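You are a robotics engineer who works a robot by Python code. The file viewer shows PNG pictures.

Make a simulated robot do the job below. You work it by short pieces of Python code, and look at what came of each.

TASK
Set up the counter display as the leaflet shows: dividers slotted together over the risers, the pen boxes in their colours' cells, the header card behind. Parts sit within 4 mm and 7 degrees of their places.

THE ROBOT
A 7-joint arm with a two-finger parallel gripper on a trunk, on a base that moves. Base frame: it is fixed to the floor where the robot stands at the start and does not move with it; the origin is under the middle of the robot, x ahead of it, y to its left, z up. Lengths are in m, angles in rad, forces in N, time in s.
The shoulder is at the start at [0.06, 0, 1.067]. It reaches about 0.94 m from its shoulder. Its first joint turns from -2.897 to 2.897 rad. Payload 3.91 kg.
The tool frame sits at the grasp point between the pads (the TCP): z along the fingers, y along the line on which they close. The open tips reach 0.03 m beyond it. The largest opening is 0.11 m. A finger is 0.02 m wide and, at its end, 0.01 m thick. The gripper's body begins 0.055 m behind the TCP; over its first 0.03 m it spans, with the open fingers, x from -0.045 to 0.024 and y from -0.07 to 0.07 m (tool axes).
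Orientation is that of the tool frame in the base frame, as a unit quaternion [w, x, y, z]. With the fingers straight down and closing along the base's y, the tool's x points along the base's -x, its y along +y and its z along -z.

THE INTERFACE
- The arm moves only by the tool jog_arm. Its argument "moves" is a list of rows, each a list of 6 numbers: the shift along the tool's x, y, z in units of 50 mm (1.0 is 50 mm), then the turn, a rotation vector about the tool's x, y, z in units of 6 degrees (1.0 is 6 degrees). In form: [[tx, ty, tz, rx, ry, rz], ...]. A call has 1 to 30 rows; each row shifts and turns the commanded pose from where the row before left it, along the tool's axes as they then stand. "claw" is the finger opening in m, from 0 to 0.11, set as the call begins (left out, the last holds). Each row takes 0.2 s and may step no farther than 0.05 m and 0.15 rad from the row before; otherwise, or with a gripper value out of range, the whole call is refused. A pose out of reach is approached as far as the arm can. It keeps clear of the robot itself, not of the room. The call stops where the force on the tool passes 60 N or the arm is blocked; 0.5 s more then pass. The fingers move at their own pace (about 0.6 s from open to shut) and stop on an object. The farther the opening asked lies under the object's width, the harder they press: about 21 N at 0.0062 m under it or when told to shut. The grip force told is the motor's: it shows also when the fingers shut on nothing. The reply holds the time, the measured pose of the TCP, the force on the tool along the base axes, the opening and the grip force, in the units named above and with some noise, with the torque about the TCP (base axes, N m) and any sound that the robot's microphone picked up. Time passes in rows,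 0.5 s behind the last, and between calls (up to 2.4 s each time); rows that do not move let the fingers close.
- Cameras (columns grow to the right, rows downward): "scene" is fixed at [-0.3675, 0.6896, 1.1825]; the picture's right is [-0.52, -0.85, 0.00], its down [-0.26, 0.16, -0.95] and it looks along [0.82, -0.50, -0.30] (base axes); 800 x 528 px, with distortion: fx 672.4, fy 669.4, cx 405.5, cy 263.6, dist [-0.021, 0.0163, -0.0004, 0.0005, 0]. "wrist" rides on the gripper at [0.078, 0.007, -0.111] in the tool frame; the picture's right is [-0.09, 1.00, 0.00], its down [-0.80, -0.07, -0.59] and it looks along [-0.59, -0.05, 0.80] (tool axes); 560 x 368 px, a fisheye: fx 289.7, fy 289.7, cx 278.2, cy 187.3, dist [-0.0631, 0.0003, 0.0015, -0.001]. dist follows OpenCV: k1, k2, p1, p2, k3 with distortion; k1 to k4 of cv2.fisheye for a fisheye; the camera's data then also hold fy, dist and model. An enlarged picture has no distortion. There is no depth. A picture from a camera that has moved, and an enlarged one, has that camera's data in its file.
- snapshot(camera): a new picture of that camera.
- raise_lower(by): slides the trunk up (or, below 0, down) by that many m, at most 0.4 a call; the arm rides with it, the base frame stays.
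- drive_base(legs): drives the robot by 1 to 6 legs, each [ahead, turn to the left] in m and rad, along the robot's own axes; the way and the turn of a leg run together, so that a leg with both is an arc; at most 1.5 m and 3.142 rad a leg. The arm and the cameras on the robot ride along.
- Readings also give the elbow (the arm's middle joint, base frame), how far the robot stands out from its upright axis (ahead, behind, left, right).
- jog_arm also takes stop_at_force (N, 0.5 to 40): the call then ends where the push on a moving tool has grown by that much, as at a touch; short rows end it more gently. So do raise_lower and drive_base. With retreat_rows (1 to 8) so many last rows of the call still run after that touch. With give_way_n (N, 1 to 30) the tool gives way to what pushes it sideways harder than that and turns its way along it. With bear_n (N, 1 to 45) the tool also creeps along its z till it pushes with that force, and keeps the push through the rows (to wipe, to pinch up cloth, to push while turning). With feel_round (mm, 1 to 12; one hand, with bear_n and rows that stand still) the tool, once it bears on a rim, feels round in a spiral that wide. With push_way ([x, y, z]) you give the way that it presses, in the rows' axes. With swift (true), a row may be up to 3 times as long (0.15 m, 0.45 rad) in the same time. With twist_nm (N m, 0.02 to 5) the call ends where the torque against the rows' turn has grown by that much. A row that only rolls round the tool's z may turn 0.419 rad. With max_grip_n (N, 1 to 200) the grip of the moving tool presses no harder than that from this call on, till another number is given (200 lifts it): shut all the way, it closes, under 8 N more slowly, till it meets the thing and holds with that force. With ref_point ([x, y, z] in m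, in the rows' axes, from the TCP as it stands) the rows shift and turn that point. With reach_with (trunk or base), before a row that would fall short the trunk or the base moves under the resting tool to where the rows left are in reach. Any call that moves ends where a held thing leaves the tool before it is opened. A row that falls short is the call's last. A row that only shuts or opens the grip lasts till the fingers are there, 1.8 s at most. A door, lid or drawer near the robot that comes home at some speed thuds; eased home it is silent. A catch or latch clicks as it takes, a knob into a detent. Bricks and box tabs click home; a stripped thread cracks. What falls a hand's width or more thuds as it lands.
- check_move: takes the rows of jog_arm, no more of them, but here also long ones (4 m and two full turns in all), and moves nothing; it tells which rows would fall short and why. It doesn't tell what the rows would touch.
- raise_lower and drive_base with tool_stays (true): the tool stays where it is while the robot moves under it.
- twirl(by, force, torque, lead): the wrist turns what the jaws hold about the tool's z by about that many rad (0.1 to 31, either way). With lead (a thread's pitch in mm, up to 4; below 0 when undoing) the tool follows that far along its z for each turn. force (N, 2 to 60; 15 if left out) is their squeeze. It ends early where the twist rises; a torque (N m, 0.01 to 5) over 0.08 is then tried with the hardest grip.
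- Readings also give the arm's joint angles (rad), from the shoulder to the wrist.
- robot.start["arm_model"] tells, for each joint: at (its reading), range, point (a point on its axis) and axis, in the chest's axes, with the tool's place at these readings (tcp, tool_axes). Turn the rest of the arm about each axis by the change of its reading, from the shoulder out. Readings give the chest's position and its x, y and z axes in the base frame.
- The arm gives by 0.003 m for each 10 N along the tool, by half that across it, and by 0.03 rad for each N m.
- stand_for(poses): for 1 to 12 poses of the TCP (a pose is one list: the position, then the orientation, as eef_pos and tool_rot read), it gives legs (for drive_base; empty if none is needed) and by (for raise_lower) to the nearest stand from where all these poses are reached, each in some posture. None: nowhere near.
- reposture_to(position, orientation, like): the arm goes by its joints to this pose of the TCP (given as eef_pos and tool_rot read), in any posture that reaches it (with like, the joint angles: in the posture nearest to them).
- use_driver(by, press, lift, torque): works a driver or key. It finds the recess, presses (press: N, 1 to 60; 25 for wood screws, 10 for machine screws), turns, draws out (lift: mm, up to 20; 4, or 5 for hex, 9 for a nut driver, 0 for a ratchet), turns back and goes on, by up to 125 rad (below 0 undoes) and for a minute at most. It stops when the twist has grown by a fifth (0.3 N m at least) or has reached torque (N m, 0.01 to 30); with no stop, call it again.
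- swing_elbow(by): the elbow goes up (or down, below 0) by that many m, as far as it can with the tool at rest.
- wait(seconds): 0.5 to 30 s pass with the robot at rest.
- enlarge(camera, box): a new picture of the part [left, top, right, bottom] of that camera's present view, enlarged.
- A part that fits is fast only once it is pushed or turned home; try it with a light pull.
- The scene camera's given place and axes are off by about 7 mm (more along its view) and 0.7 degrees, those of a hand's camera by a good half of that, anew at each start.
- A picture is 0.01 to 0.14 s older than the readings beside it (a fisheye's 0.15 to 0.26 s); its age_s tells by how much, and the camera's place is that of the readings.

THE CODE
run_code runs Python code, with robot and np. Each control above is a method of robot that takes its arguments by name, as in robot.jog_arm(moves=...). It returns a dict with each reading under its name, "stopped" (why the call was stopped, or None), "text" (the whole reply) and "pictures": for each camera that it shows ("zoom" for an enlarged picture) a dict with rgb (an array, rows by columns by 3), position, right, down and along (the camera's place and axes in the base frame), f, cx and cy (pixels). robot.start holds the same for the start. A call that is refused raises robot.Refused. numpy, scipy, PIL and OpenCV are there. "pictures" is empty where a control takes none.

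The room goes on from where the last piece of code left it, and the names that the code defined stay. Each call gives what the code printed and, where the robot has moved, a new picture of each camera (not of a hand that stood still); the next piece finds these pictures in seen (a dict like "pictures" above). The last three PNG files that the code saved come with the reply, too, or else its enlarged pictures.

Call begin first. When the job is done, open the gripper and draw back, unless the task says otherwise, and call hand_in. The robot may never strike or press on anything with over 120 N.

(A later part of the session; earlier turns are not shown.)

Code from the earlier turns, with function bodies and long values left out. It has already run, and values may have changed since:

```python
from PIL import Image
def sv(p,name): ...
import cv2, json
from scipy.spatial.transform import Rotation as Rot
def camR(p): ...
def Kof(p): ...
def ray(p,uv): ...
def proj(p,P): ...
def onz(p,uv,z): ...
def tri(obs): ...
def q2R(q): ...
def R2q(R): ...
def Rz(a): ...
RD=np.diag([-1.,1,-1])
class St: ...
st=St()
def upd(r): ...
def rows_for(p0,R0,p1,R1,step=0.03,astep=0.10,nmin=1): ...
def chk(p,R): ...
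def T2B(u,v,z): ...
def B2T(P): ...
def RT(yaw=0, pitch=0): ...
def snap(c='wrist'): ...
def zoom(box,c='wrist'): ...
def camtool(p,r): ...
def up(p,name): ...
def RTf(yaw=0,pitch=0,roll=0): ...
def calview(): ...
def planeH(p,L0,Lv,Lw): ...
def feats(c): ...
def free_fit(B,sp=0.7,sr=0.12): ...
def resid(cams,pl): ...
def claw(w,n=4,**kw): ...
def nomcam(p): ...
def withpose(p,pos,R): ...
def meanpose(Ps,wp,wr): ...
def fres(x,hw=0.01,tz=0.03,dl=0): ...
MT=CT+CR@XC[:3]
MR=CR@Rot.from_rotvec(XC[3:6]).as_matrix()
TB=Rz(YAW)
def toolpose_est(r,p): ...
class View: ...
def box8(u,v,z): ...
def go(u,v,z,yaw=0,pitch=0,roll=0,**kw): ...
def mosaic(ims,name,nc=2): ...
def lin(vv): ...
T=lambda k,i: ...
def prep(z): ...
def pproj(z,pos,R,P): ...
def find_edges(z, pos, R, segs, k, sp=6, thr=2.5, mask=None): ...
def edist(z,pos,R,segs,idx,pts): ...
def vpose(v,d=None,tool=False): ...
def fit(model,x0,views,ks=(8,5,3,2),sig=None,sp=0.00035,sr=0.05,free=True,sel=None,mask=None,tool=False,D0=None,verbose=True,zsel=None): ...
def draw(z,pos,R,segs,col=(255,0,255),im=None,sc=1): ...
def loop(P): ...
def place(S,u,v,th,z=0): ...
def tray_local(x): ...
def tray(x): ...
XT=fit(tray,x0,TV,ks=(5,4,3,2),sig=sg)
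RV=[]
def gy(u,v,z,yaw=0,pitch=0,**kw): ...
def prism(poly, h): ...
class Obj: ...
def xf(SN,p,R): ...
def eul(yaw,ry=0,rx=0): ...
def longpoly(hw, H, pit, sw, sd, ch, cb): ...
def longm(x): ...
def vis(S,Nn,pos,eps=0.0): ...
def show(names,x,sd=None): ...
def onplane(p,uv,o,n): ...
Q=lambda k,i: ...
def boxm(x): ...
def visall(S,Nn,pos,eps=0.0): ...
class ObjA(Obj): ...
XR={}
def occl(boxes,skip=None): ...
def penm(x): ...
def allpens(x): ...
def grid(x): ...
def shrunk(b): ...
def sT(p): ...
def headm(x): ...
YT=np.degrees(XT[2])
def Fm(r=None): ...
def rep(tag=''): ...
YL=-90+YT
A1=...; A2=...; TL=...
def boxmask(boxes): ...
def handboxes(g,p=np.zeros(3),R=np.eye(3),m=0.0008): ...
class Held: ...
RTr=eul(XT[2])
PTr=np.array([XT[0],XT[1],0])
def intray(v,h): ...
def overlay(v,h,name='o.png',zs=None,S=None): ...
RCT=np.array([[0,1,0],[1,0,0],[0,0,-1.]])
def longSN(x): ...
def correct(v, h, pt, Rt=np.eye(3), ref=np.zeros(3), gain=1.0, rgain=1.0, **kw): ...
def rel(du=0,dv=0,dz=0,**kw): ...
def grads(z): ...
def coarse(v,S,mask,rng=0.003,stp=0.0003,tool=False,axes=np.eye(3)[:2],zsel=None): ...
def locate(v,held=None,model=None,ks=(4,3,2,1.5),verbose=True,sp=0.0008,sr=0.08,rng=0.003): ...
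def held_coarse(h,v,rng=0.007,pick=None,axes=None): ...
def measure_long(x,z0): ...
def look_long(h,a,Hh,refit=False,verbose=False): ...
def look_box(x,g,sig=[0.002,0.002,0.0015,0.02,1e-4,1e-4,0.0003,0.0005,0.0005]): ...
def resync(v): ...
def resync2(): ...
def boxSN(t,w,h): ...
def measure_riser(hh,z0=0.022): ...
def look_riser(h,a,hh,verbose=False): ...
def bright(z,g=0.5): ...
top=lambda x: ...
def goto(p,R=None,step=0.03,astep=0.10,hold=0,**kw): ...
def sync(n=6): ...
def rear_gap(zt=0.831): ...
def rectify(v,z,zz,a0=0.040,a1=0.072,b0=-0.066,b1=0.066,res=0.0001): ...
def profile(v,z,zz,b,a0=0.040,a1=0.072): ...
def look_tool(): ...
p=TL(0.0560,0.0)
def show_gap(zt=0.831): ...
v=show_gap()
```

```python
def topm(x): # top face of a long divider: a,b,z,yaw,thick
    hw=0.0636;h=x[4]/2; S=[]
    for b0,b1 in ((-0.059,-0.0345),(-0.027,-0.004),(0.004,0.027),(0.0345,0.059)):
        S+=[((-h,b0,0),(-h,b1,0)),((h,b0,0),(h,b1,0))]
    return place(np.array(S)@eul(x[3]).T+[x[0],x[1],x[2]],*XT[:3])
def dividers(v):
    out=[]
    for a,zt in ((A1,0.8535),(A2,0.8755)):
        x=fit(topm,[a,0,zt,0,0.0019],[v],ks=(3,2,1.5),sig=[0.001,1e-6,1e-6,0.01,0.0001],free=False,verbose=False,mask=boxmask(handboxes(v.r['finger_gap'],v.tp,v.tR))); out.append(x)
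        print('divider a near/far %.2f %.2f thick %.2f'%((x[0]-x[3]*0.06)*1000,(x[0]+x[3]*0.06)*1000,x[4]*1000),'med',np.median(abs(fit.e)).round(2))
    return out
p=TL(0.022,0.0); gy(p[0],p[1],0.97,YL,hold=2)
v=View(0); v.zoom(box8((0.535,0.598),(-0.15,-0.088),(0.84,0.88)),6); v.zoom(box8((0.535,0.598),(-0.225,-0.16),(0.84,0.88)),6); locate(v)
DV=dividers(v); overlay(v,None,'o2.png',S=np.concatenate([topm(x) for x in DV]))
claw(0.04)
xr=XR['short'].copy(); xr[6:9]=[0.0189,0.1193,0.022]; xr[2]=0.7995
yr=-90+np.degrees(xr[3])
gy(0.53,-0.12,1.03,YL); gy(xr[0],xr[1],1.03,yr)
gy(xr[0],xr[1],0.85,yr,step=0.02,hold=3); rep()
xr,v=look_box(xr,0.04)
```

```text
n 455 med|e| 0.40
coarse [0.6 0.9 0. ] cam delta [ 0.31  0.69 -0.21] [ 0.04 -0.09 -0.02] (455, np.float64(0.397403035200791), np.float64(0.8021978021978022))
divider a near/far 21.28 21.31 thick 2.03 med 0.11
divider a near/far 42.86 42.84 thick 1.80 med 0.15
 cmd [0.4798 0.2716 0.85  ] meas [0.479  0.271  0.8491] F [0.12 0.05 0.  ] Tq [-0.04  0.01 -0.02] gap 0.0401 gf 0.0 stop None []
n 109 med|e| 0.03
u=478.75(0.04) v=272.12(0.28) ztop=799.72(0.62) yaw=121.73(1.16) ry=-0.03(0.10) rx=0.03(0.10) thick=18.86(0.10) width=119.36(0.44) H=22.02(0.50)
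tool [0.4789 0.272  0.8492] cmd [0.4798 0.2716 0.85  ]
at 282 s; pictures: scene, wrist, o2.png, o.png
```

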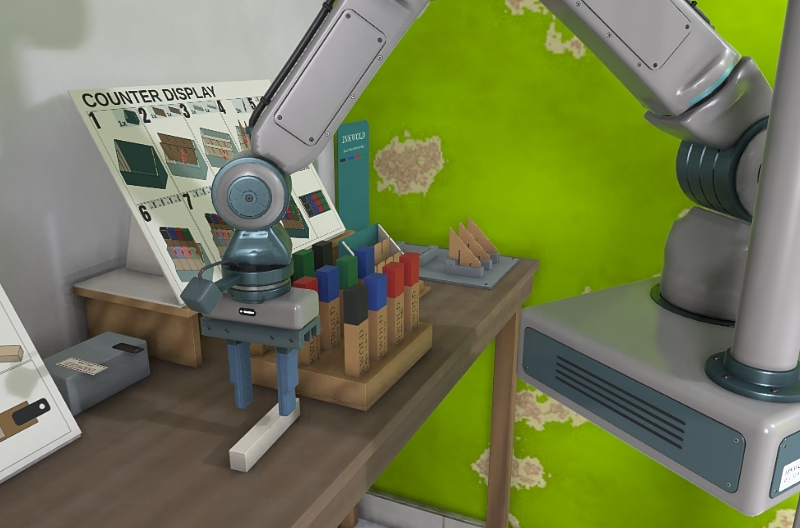

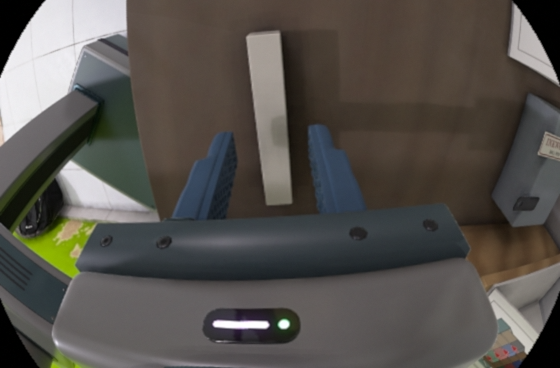

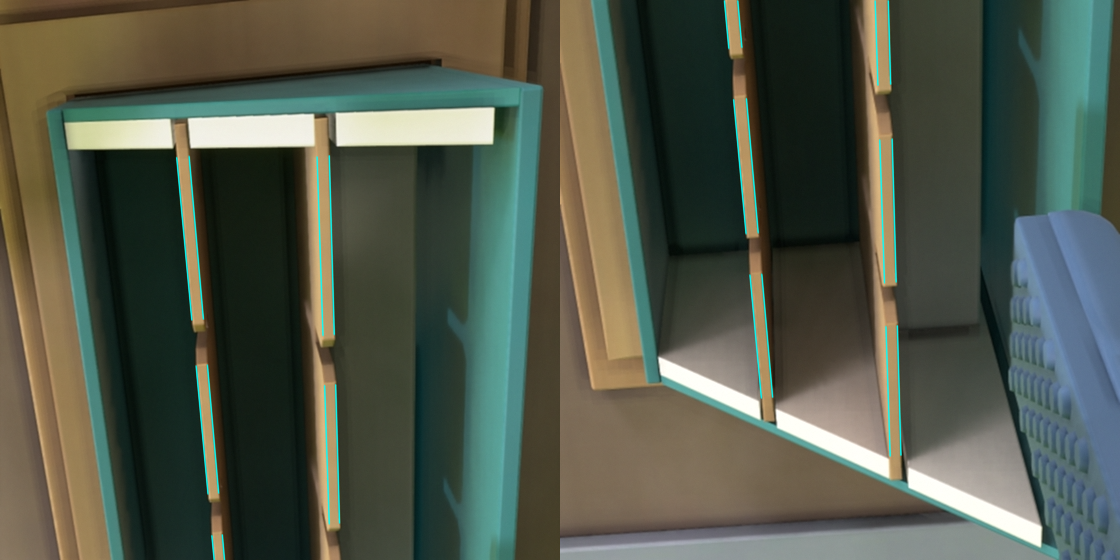

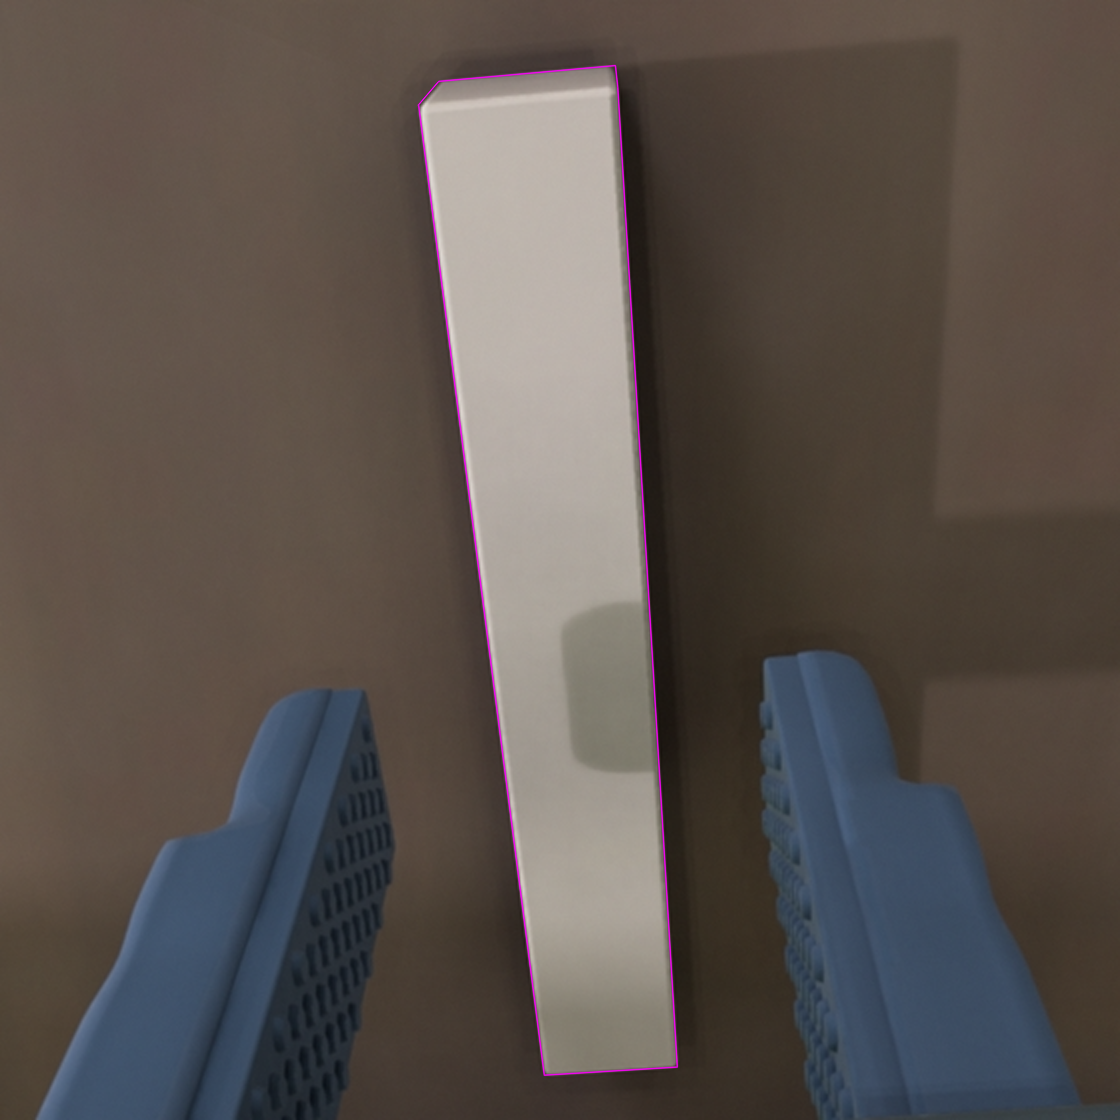

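```python
def relT(d,R=None,**kw):
    kw.setdefault('step',0.005); kw.setdefault('hold',2)
    return goto(st.p+TB@np.array(d),R,**kw)
relT(np.array([xr[0],xr[1],xr[2]+0.0242])-v.tp,stop_at_force=3); rep('down')
claw(0.026,3); claw(0.0,6); rep('shut')
rel(0,0,0.02,step=0.004); rep('lift')
H,v=measure_riser(0.022,0.0242)
gy(*B2T(st.p)[:2],1.0,YL,step=0.02,astep=0.05)
p=TL(0.032)
gy(0.52,-0.08,1.0,YL,step=0.02); gy(p[0],p[1],0.98,YL,step=0.015); gy(p[0],p[1],0.935,YL,step=0.005,stop_at_force=2.5,hold=3); rep()
H,vh=measure_riser(0.022,0.0242)
AM=0.0321
v=look_riser(H,AM,0.022)
for i in range(4):
    correct(v,H,[AM-0.0002,0,0.879],ref=[0,0,-0.022],stop_at_force=2.5,rgain=0.7); v=look_riser(H,AM,0.022)
    if abs(v.c[:,0]-31.8).max()<0.3 and abs(v.c[:,1].mean())<0.2: break
v.z.append(vh.z[0]); overlay(v,H,zs=[0,1]); Image.fromarray(draw(vh.z[0],MT,MR,H.O.vs(H.x,MT),sc=2)).save('o2.png')
```

```text
down cmd [0.4797 0.2717 0.8248] meas [0.4779 0.2724 0.8235] F [-0.65 -0.3   0.15] Tq [ 0.    0.   -0.02] gap 0.0401 gf 0.1 stop None []
shut cmd [0.4797 0.2717 0.8248] meas [0.479  0.2712 0.8238] F [-0.11  0.36  0.17] Tq [-0.03 -0.01 -0.02] gap 0.0174 gf 21.0 stop None []
lift cmd [0.4797 0.2717 0.8448] meas [0.4768 0.2727 0.845 ] F [ 0.26 -0.07 -0.12] Tq [0.01 0.   0.03] gap 0.0174 gf 21.2 stop None []
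held p [-0.68 -0.19 24.72] rot [-0.02 -0.08  0.  ] sd [0.1  0.09 0.47] [0.22 0.56 0.13] med 0.08
 cmd [ 0.5638 -0.1563  0.935 ] meas [ 0.5649 -0.1564  0.9346] F [ 0.28  0.09 -0.29] Tq [-0.01 -0.02 -0.01] gap 0.0174 gf 21.5 stop None []
held p [-0.59 -0.17 24.29] rot [-0.01  0.05 -0.01] sd [0.1  0.1  0.46] [0.22 0.47 0.14] med 0.12
a near/far 32.62 32.93 (want 32.10) b -0.08 zbot 888.6 887.9 rot [ 0.33 -0.17  0.15] tipz 904.5 F [ 0.28  0.09 -0.29]
a near/far 30.21 30.47 (want 32.10) b -0.15 zbot 877.2 877.9 rot [-0.33  0.03  0.12] tipz 893.9 F [0.23 0.56 0.07]
a near/far 32.49 31.69 (want 32.10) b 0.06 zbot 879.0 878.8 rot [ 0.07  0.28 -0.38] tipz 895.2 F [-0.11  0.3  -0.34]
a near/far 31.68 31.89 (want 32.10) b -0.20 zbot 879.2 878.6 rot [ 0.29 -0.22  0.1 ] tipz 895.2 F [-0.29 -0.15  0.62]
at 301 s; pictures: scene, wrist, o.png, o2.png
```

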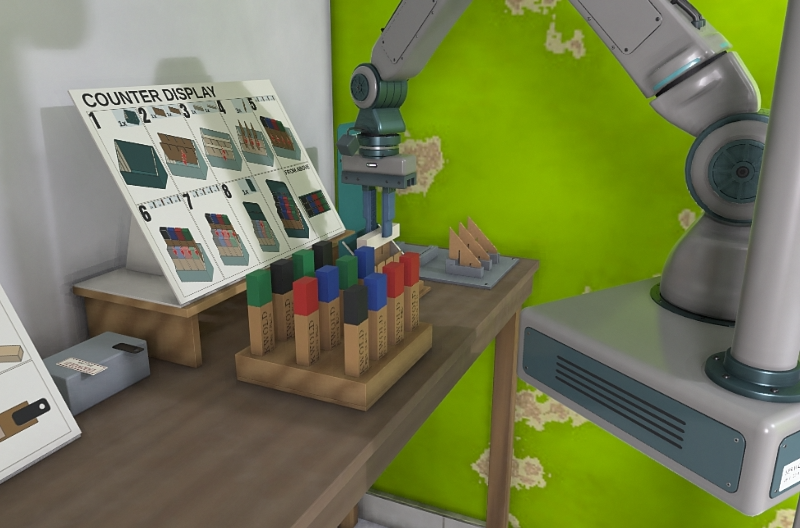

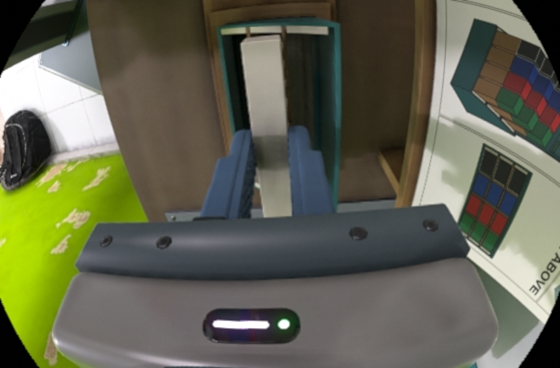

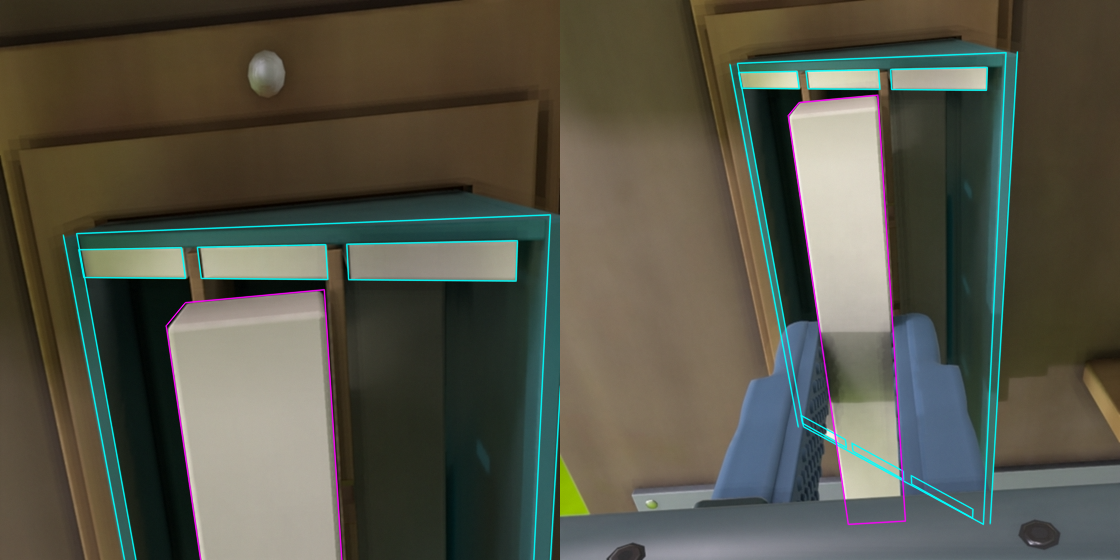

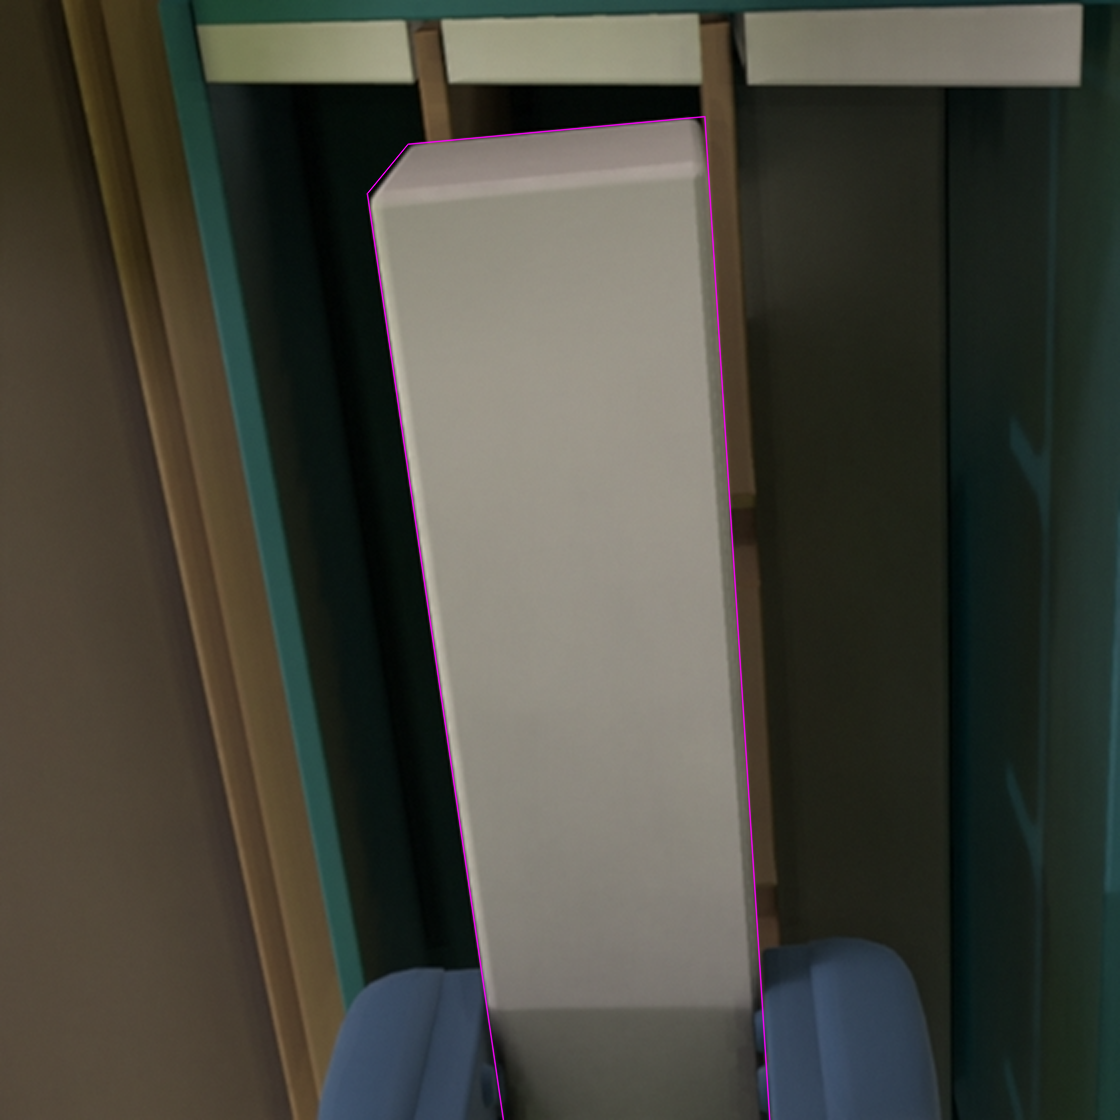

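```python
rel(0,0.0001,-0.009,stop_at_force=2.5,step=0.0015); v=look_riser(H,AM,0.022)
if not st.r['stopped']:
    rel((32.25-v.c[:,0].mean())/1000,-v.c[:,1].mean()/1000,0.8768-(v.tp[2]-0.03),stop_at_force=2.5,step=0.0015); v=look_riser(H,AM,0.022)
overlay(v,H)
z1=sT(zoom([330,205,410,275],'scene')); Image.fromarray(z1['rgb']).save('o2.png')
```

```text
a near/far 32.40 32.63 (want 32.10) b 0.28 zbot 870.5 869.9 rot [ 0.28 -0.2   0.11] tipz 886.5 F [-0.16  0.06 -0.33]
a near/far 32.24 32.47 (want 32.10) b -0.18 zbot 860.2 859.6 rot [ 0.28 -0.19  0.11] tipz 876.2 F [ 0.1  -0.1   0.03]
at 306 s; pictures: scene, wrist, o.png, o2.png
```

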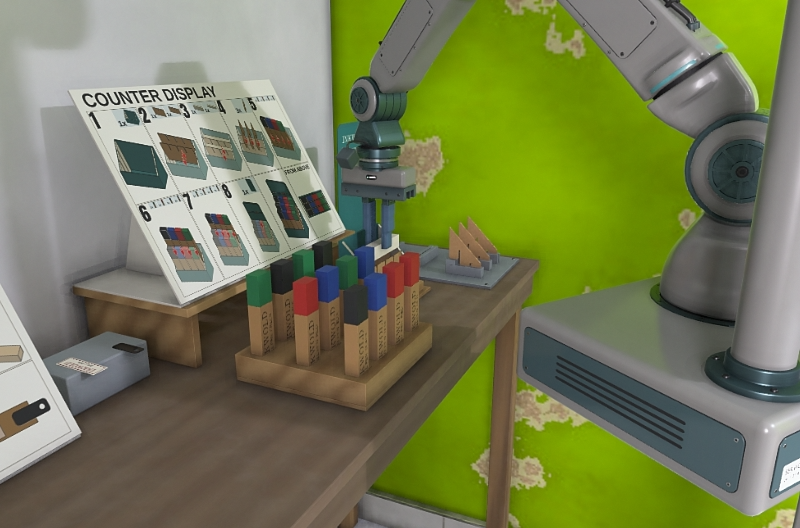

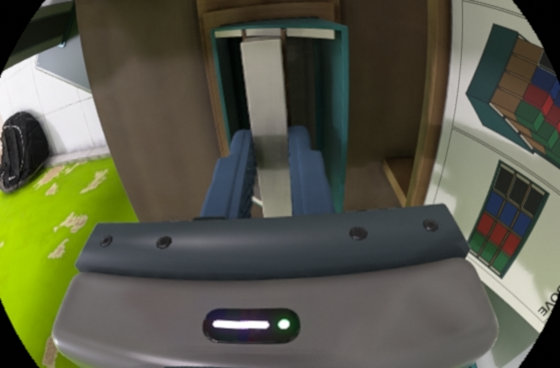

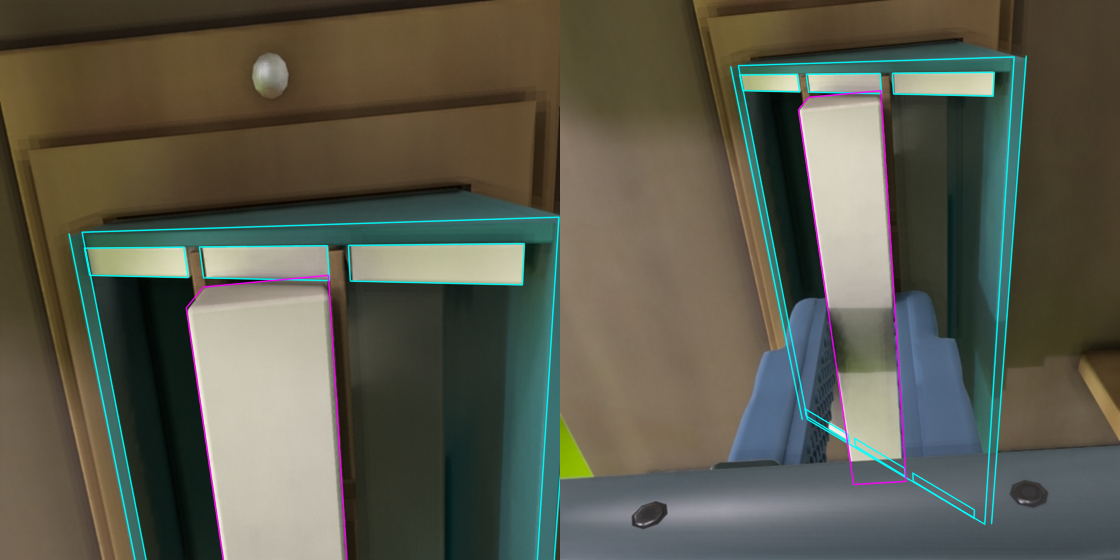

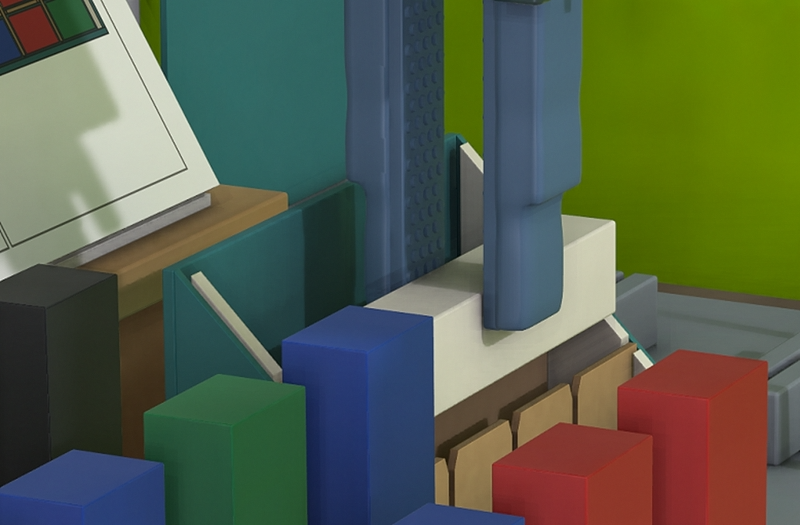

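```python
r=claw(0.024,5); rep('open'); print([l for l in r['text'].split('\n')][-3:])
rel(0,0,0.04,step=0.008); claw(0.08)
p=TL(0.0226,-0.005); gy(p[0],p[1],0.975,YL,hold=2)
v=View(0); v.zoom(box8((0.53,0.60),(-0.225,-0.088),(0.79,0.9)),5); locate(v)
x=np.r_[TL(0.032)[:2],0.8095,XT[2],0,0,0.0189,0.1193,0.022]
im=bright(v.z[0],0.55)
mosaic([cv2.resize(im['rgb'],None,fx=2,fy=2,interpolation=cv2.INTER_CUBIC)[:,250:900],draw(im,*vpose(v),top(x),sc=2)[:,250:900]],'o.png')
```

```text
open cmd [ 0.5639 -0.1562  0.9086] meas [ 0.5637 -0.1557  0.9079] F [-0.06  0.04  0.08] Tq [-0.04  0.01 -0.05] gap 0.0235 gf 0.1 stop None []
['stands out: [0.615, 0.25, 0.279, 0.258]', 'chest position: [0.0005, 0.0004, 1.0661]', 'chest axes: [[1.0, 0.0, -0.0001], [0.0, 1.0, -0.0002], [0.0001, 0.0002, 1.0]]']
n 377 med|e| 0.35
coarse [ 0.3 -0.6 -0. ] cam delta [ 0.11 -0.42 -0.45] [-0.02 -0.07  0.01] (377, np.float64(0.35145684814431766), np.float64(0.8328912466843501))
at 311 s; pictures: scene, wrist, o.png
```

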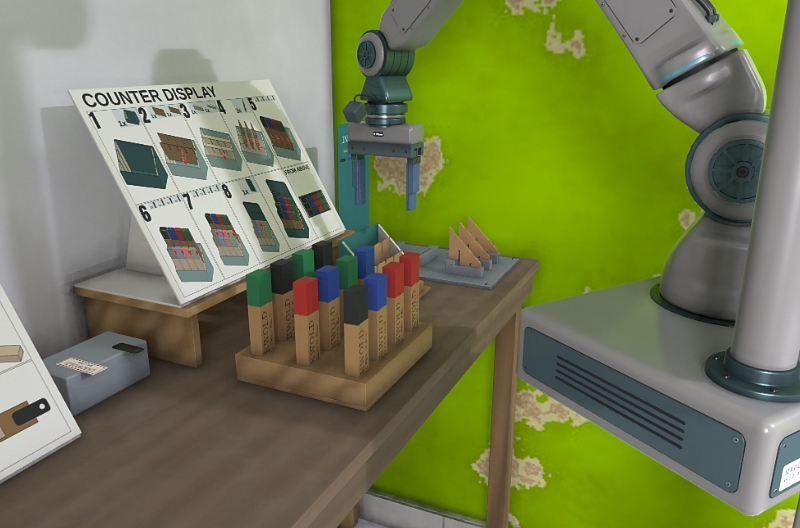

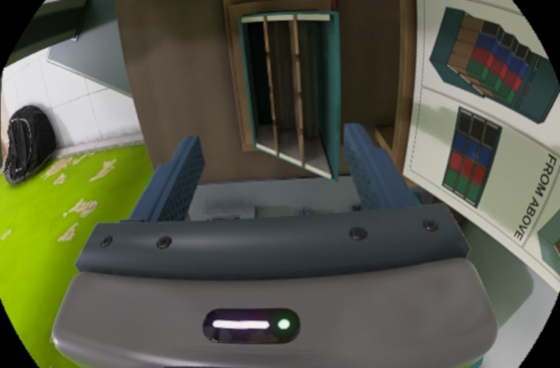

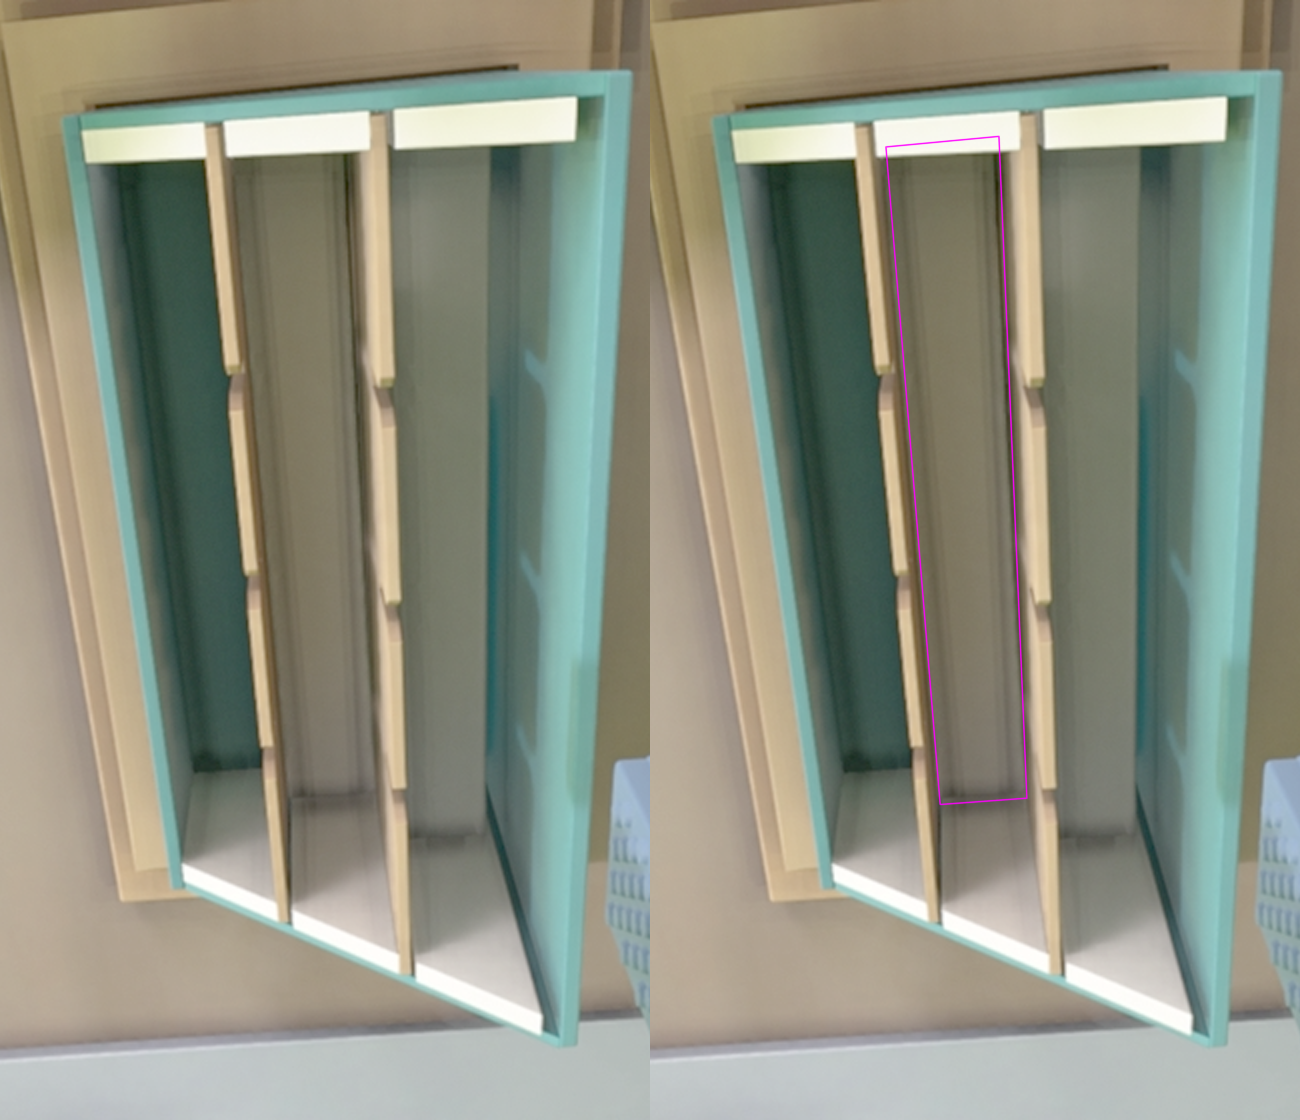

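```python
def crosspoly(L,zf,s1,s2,sw,t1,t2,zr,zb,ch=0.002,cz=0.003):
    # y: along the card, 0 at the rear edge, negative to the front; z: 0 at the peak
    P=[(0,0),(-L,zf),(-L,zb+cz),(-L+ch,zb),(s1-sw/2-ch,zb),(s1-sw/2,zb+cz),(s1-sw/2,t1),(s1+sw/2,t1),(s1+sw/2,zb+cz),(s1+sw/2+ch,zb),
       (s2-sw/2-ch,zb),(s2-sw/2,zb+cz),(s2-sw/2,t2),(s2+sw/2,t2),(s2+sw/2,zr+cz),(s2+sw/2+ch,zr),(-ch,zr),(0,zr+cz)]
    return P
RX=eul(-np.pi/2)   # card y -> +u, card x -> -v
def crossm(x): return xf(prism(crosspoly(*x[7:16]),x[6]/2),x[:3],eul(x[3],x[4],x[5])@RX)
CX=Obj(crossm); CN='u v zpk yaw ry rx thick L zf s1 s2 sw t1 t2 zr zb'.split()
c0=np.array([0.5107,-0.341,0.8735,0.0058,0,0,0.002,0.0625,-0.062,-0.0421,-0.0204,0.0027,-0.0637,-0.042,-0.0595,-0.0885])
clampm=lambda P3,pos: P3[:,2]>0.8065
XCs=[]
for k in range(3):
    x=c0.copy(); x[1]-=0.05*k; x[0]+=0.0003*k
    x=fit(CX,x,RV,ks=(5,4,3,2),sig=[0.002]*3+[0.01,0.002,0.01,0.0001]+[0.001]*8+[1e-6],sel=CX.sel,mask=clampm); show(CN,x); XCs.append(x)
mosaic([draw(RV[2].z[j],*vpose(RV[2],fit.D[2]),np.concatenate([CX.vs(x,vpose(RV[2])[0]) for x in XCs])) for j in (0,1)],'o.png')
claw(0.02)
gy(0.53,-0.22,1.0,-45); gy(0.503,-0.341,0.98,YT); sync()
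```

```text
n 310 med|e| 0.15
u=510.73 v=-341.11 zpk=873.29 yaw=5.44 ry=-0.44 rx=0.90 thick=1.97 L=62.37 zf=-62.24 s1=-42.19 s2=-20.24 sw=2.84 t1=-64.00 t2=-42.02 zr=-59.87 zb=-88.50
n 368 med|e| 0.10
u=510.96 v=-391.05 zpk=873.23 yaw=4.98 ry=-0.92 rx=-0.01 thick=2.02 L=62.42 zf=-62.20 s1=-42.29 s2=-20.27 sw=2.84 t1=-63.97 t2=-42.06 zr=-60.00 zb=-88.50
n 285 med|e| 0.10
u=511.08 v=-440.61 zpk=873.71 yaw=8.10 ry=-0.24 rx=0.99 thick=2.01 L=62.36 zf=-62.53 s1=-42.30 s2=-20.29 sw=2.75 t1=-64.21 t2=-42.21 zr=-59.07 zb=-88.50
sync [-0.5237 -1.121  -1.55  ] [-0.1616  0.07   -0.0683] spread [0.0407 0.0126 0.0604]
at 320 s; pictures: scene, wrist, o.png
```

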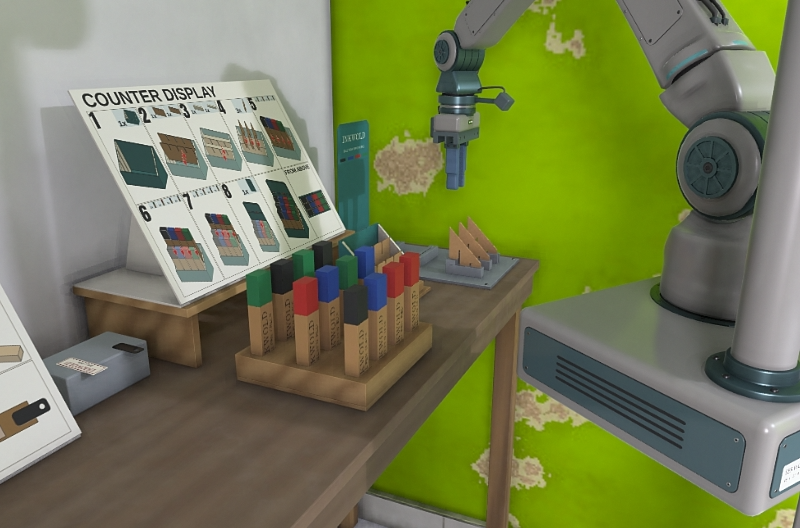

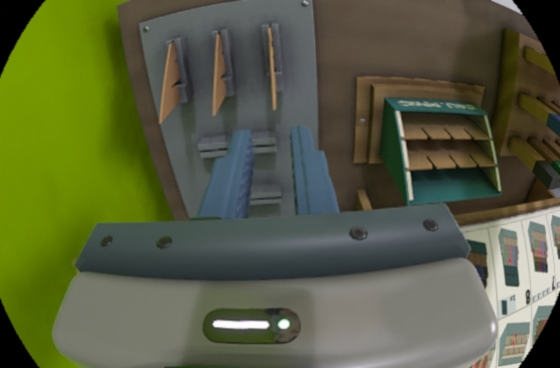

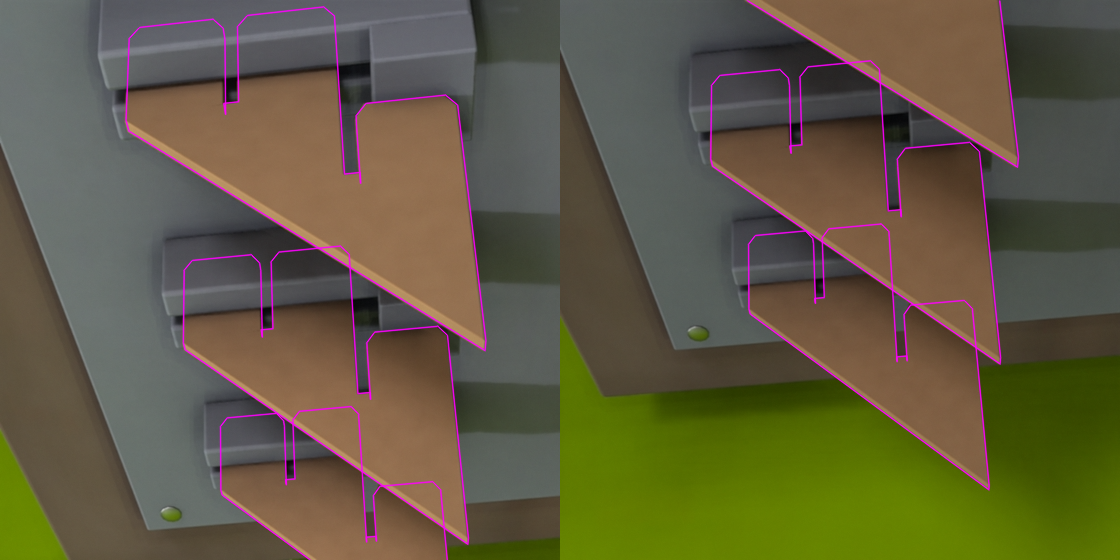

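```python
CD=np.array([0.002,0.0624,-0.0623,-0.04225,-0.02027,0.0028,-0.064,-0.0421,-0.060,-0.082])
def pick_cross(k):
    x=XCs[k].copy(); x[6:]=CD
    gy(x[0]-0.0078,x[1],0.96,YT); gy(x[0]-0.0078,x[1],0.915,YT,step=0.01,hold=3,stop_at_force=3)
    v=View(0); v.zoom(box8((x[0]-0.063,x[0]),(x[1]-0.004,x[1]+0.004),(0.805,0.874)),8)
    hb=boxmask(handboxes(0.02,v.tp,v.tR)); m=lambda P,pos: hb(P,pos)&clampm(P,pos)
    S=CX.vs(x,vpose(v)[0]); o=coarse(v,S,m); x[1]+=o[1]
    x=fit(CXA,x,[v],ks=(5,4,3,2),sig=[0.001,0.001,0.0005,0.005,0.001,0.005]+[1e-6]*10,sel=CXA.sel,mask=m,free=False); show(CN[:6],x[:6],fit.sd); print(v.tp)
    im=draw(v.z[0],*vpose(v),CXA.vs(x,vpose(v)[0]))
    relT(np.array([x[0]-0.0078,x[1],x[2]+0.0045])-v.tp,step=0.005,stop_at_force=3); rep('down')
    assert not st.r['stopped']
    claw(0.008,4); claw(0.0,8); rep('shut')
    return im
CXA=ObjA(crossm)
RCX=RD@RX     # card frame in the tool frame
def measure_cross(h0=None,verbose=True):
    h=Held(prism(crosspoly(*CD[1:]),0.001),[-0.0078,0,0.0045] if h0 is None else h0.p,RCX,[0.0003,0.001,0.001,0.004,0.01,0.01],allv=True)
    v=View(0); v.zoom([[0.056,0,0.06],[0.056,0,0.095],[0.008,0,0.02]],8,tool=True)
    h.fit(v,ks=(8,5,3,2,1.5),verbose=False); print('held p',(h.p*1000).round(2),'rot',np.degrees(h.x[3:]).round(2),'sd',(fit.sd[:3]*1000).round(2),np.degrees(fit.sd[3:]).round(2),'med',np.median(abs(fit.e)).round(2))
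    return h,v
im0=pick_cross(0)
v0=View(0); v0.zoom([[0.056,0,0.06],[0.056,0,0.095],[0.008,0,0.02]],8,tool=True)
for i in range(3):
    r=rel(0,0,0.011,step=0.002,stop_at_force=5,hold=0); rep('lift')
    if r['stopped']: break
else:
    rel(0,0,0.045,step=0.01)
H,v=measure_cross()
mosaic([im0,v0.z[0]['rgb'],v.z[0]['rgb'],draw(v.z[0],MT,MR,H.O.vs(H.x,MT))],'o.png')
sc=sT(snap('scene')); uv=proj(sc,B2T(st.p)+[-0.022,0,-0.04]); z1=sT(zoom([uv[0]-50,uv[1]-40,uv[0]+50,uv[1]+40],'scene')); Image.fromarray(z1['rgb']).resize((1600,1050),Image.LANCZOS).save('o2.png')
```

```text
n 84 med|e| 0.10
u=511.49(0.32) v=-341.45(0.08) zpk=873.38(0.48) yaw=6.30(1.76) ry=-0.45(1.00) rx=-0.38(1.80)
[ 0.5031 -0.3406  0.9155]
down cmd [ 0.5035 -0.3419  0.8773] meas [ 0.5052 -0.3412  0.8771] F [ 0.06  0.06 -0.24] Tq [ 0.03 -0.03  0.  ] gap 0.0204 gf 0.1 stop None []
shut cmd [ 0.5035 -0.3419  0.8773] meas [ 0.5046 -0.3415  0.8773] F [ 0.09 -0.03  0.19] Tq [ 0.02  0.02 -0.03] gap 0.0015 gf 21.5 stop None []
lift cmd [ 0.5035 -0.3419  0.8883] meas [ 0.5046 -0.3404  0.8884] F [ 0.44 -0.06 -0.5 ] Tq [-0.01 -0.01  0.04] gap 0.0015 gf 21.0 stop None []
lift cmd [ 0.5035 -0.3419  0.8993] meas [ 0.5041 -0.3415  0.8998] F [ 0.92  0.11 -0.4 ] Tq [0.01 0.01 0.  ] gap 0.0015 gf 21.0 stop None []
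lift cmd [ 0.5035 -0.3419  0.9103] meas [ 0.5046 -0.3417  0.9104] F [0.06 0.08 0.1 ] Tq [ 0.01 -0.04  0.02] gap 0.0015 gf 21.2 stop None []
held p [-6.97 -0.17  4.42] rot [-0.06  0.06 -0.3 ] sd [0.11 0.32 0.93] [0.22 0.11 0.13] med 0.4
at 335 s; pictures: scene, wrist, o.png, o2.png
```

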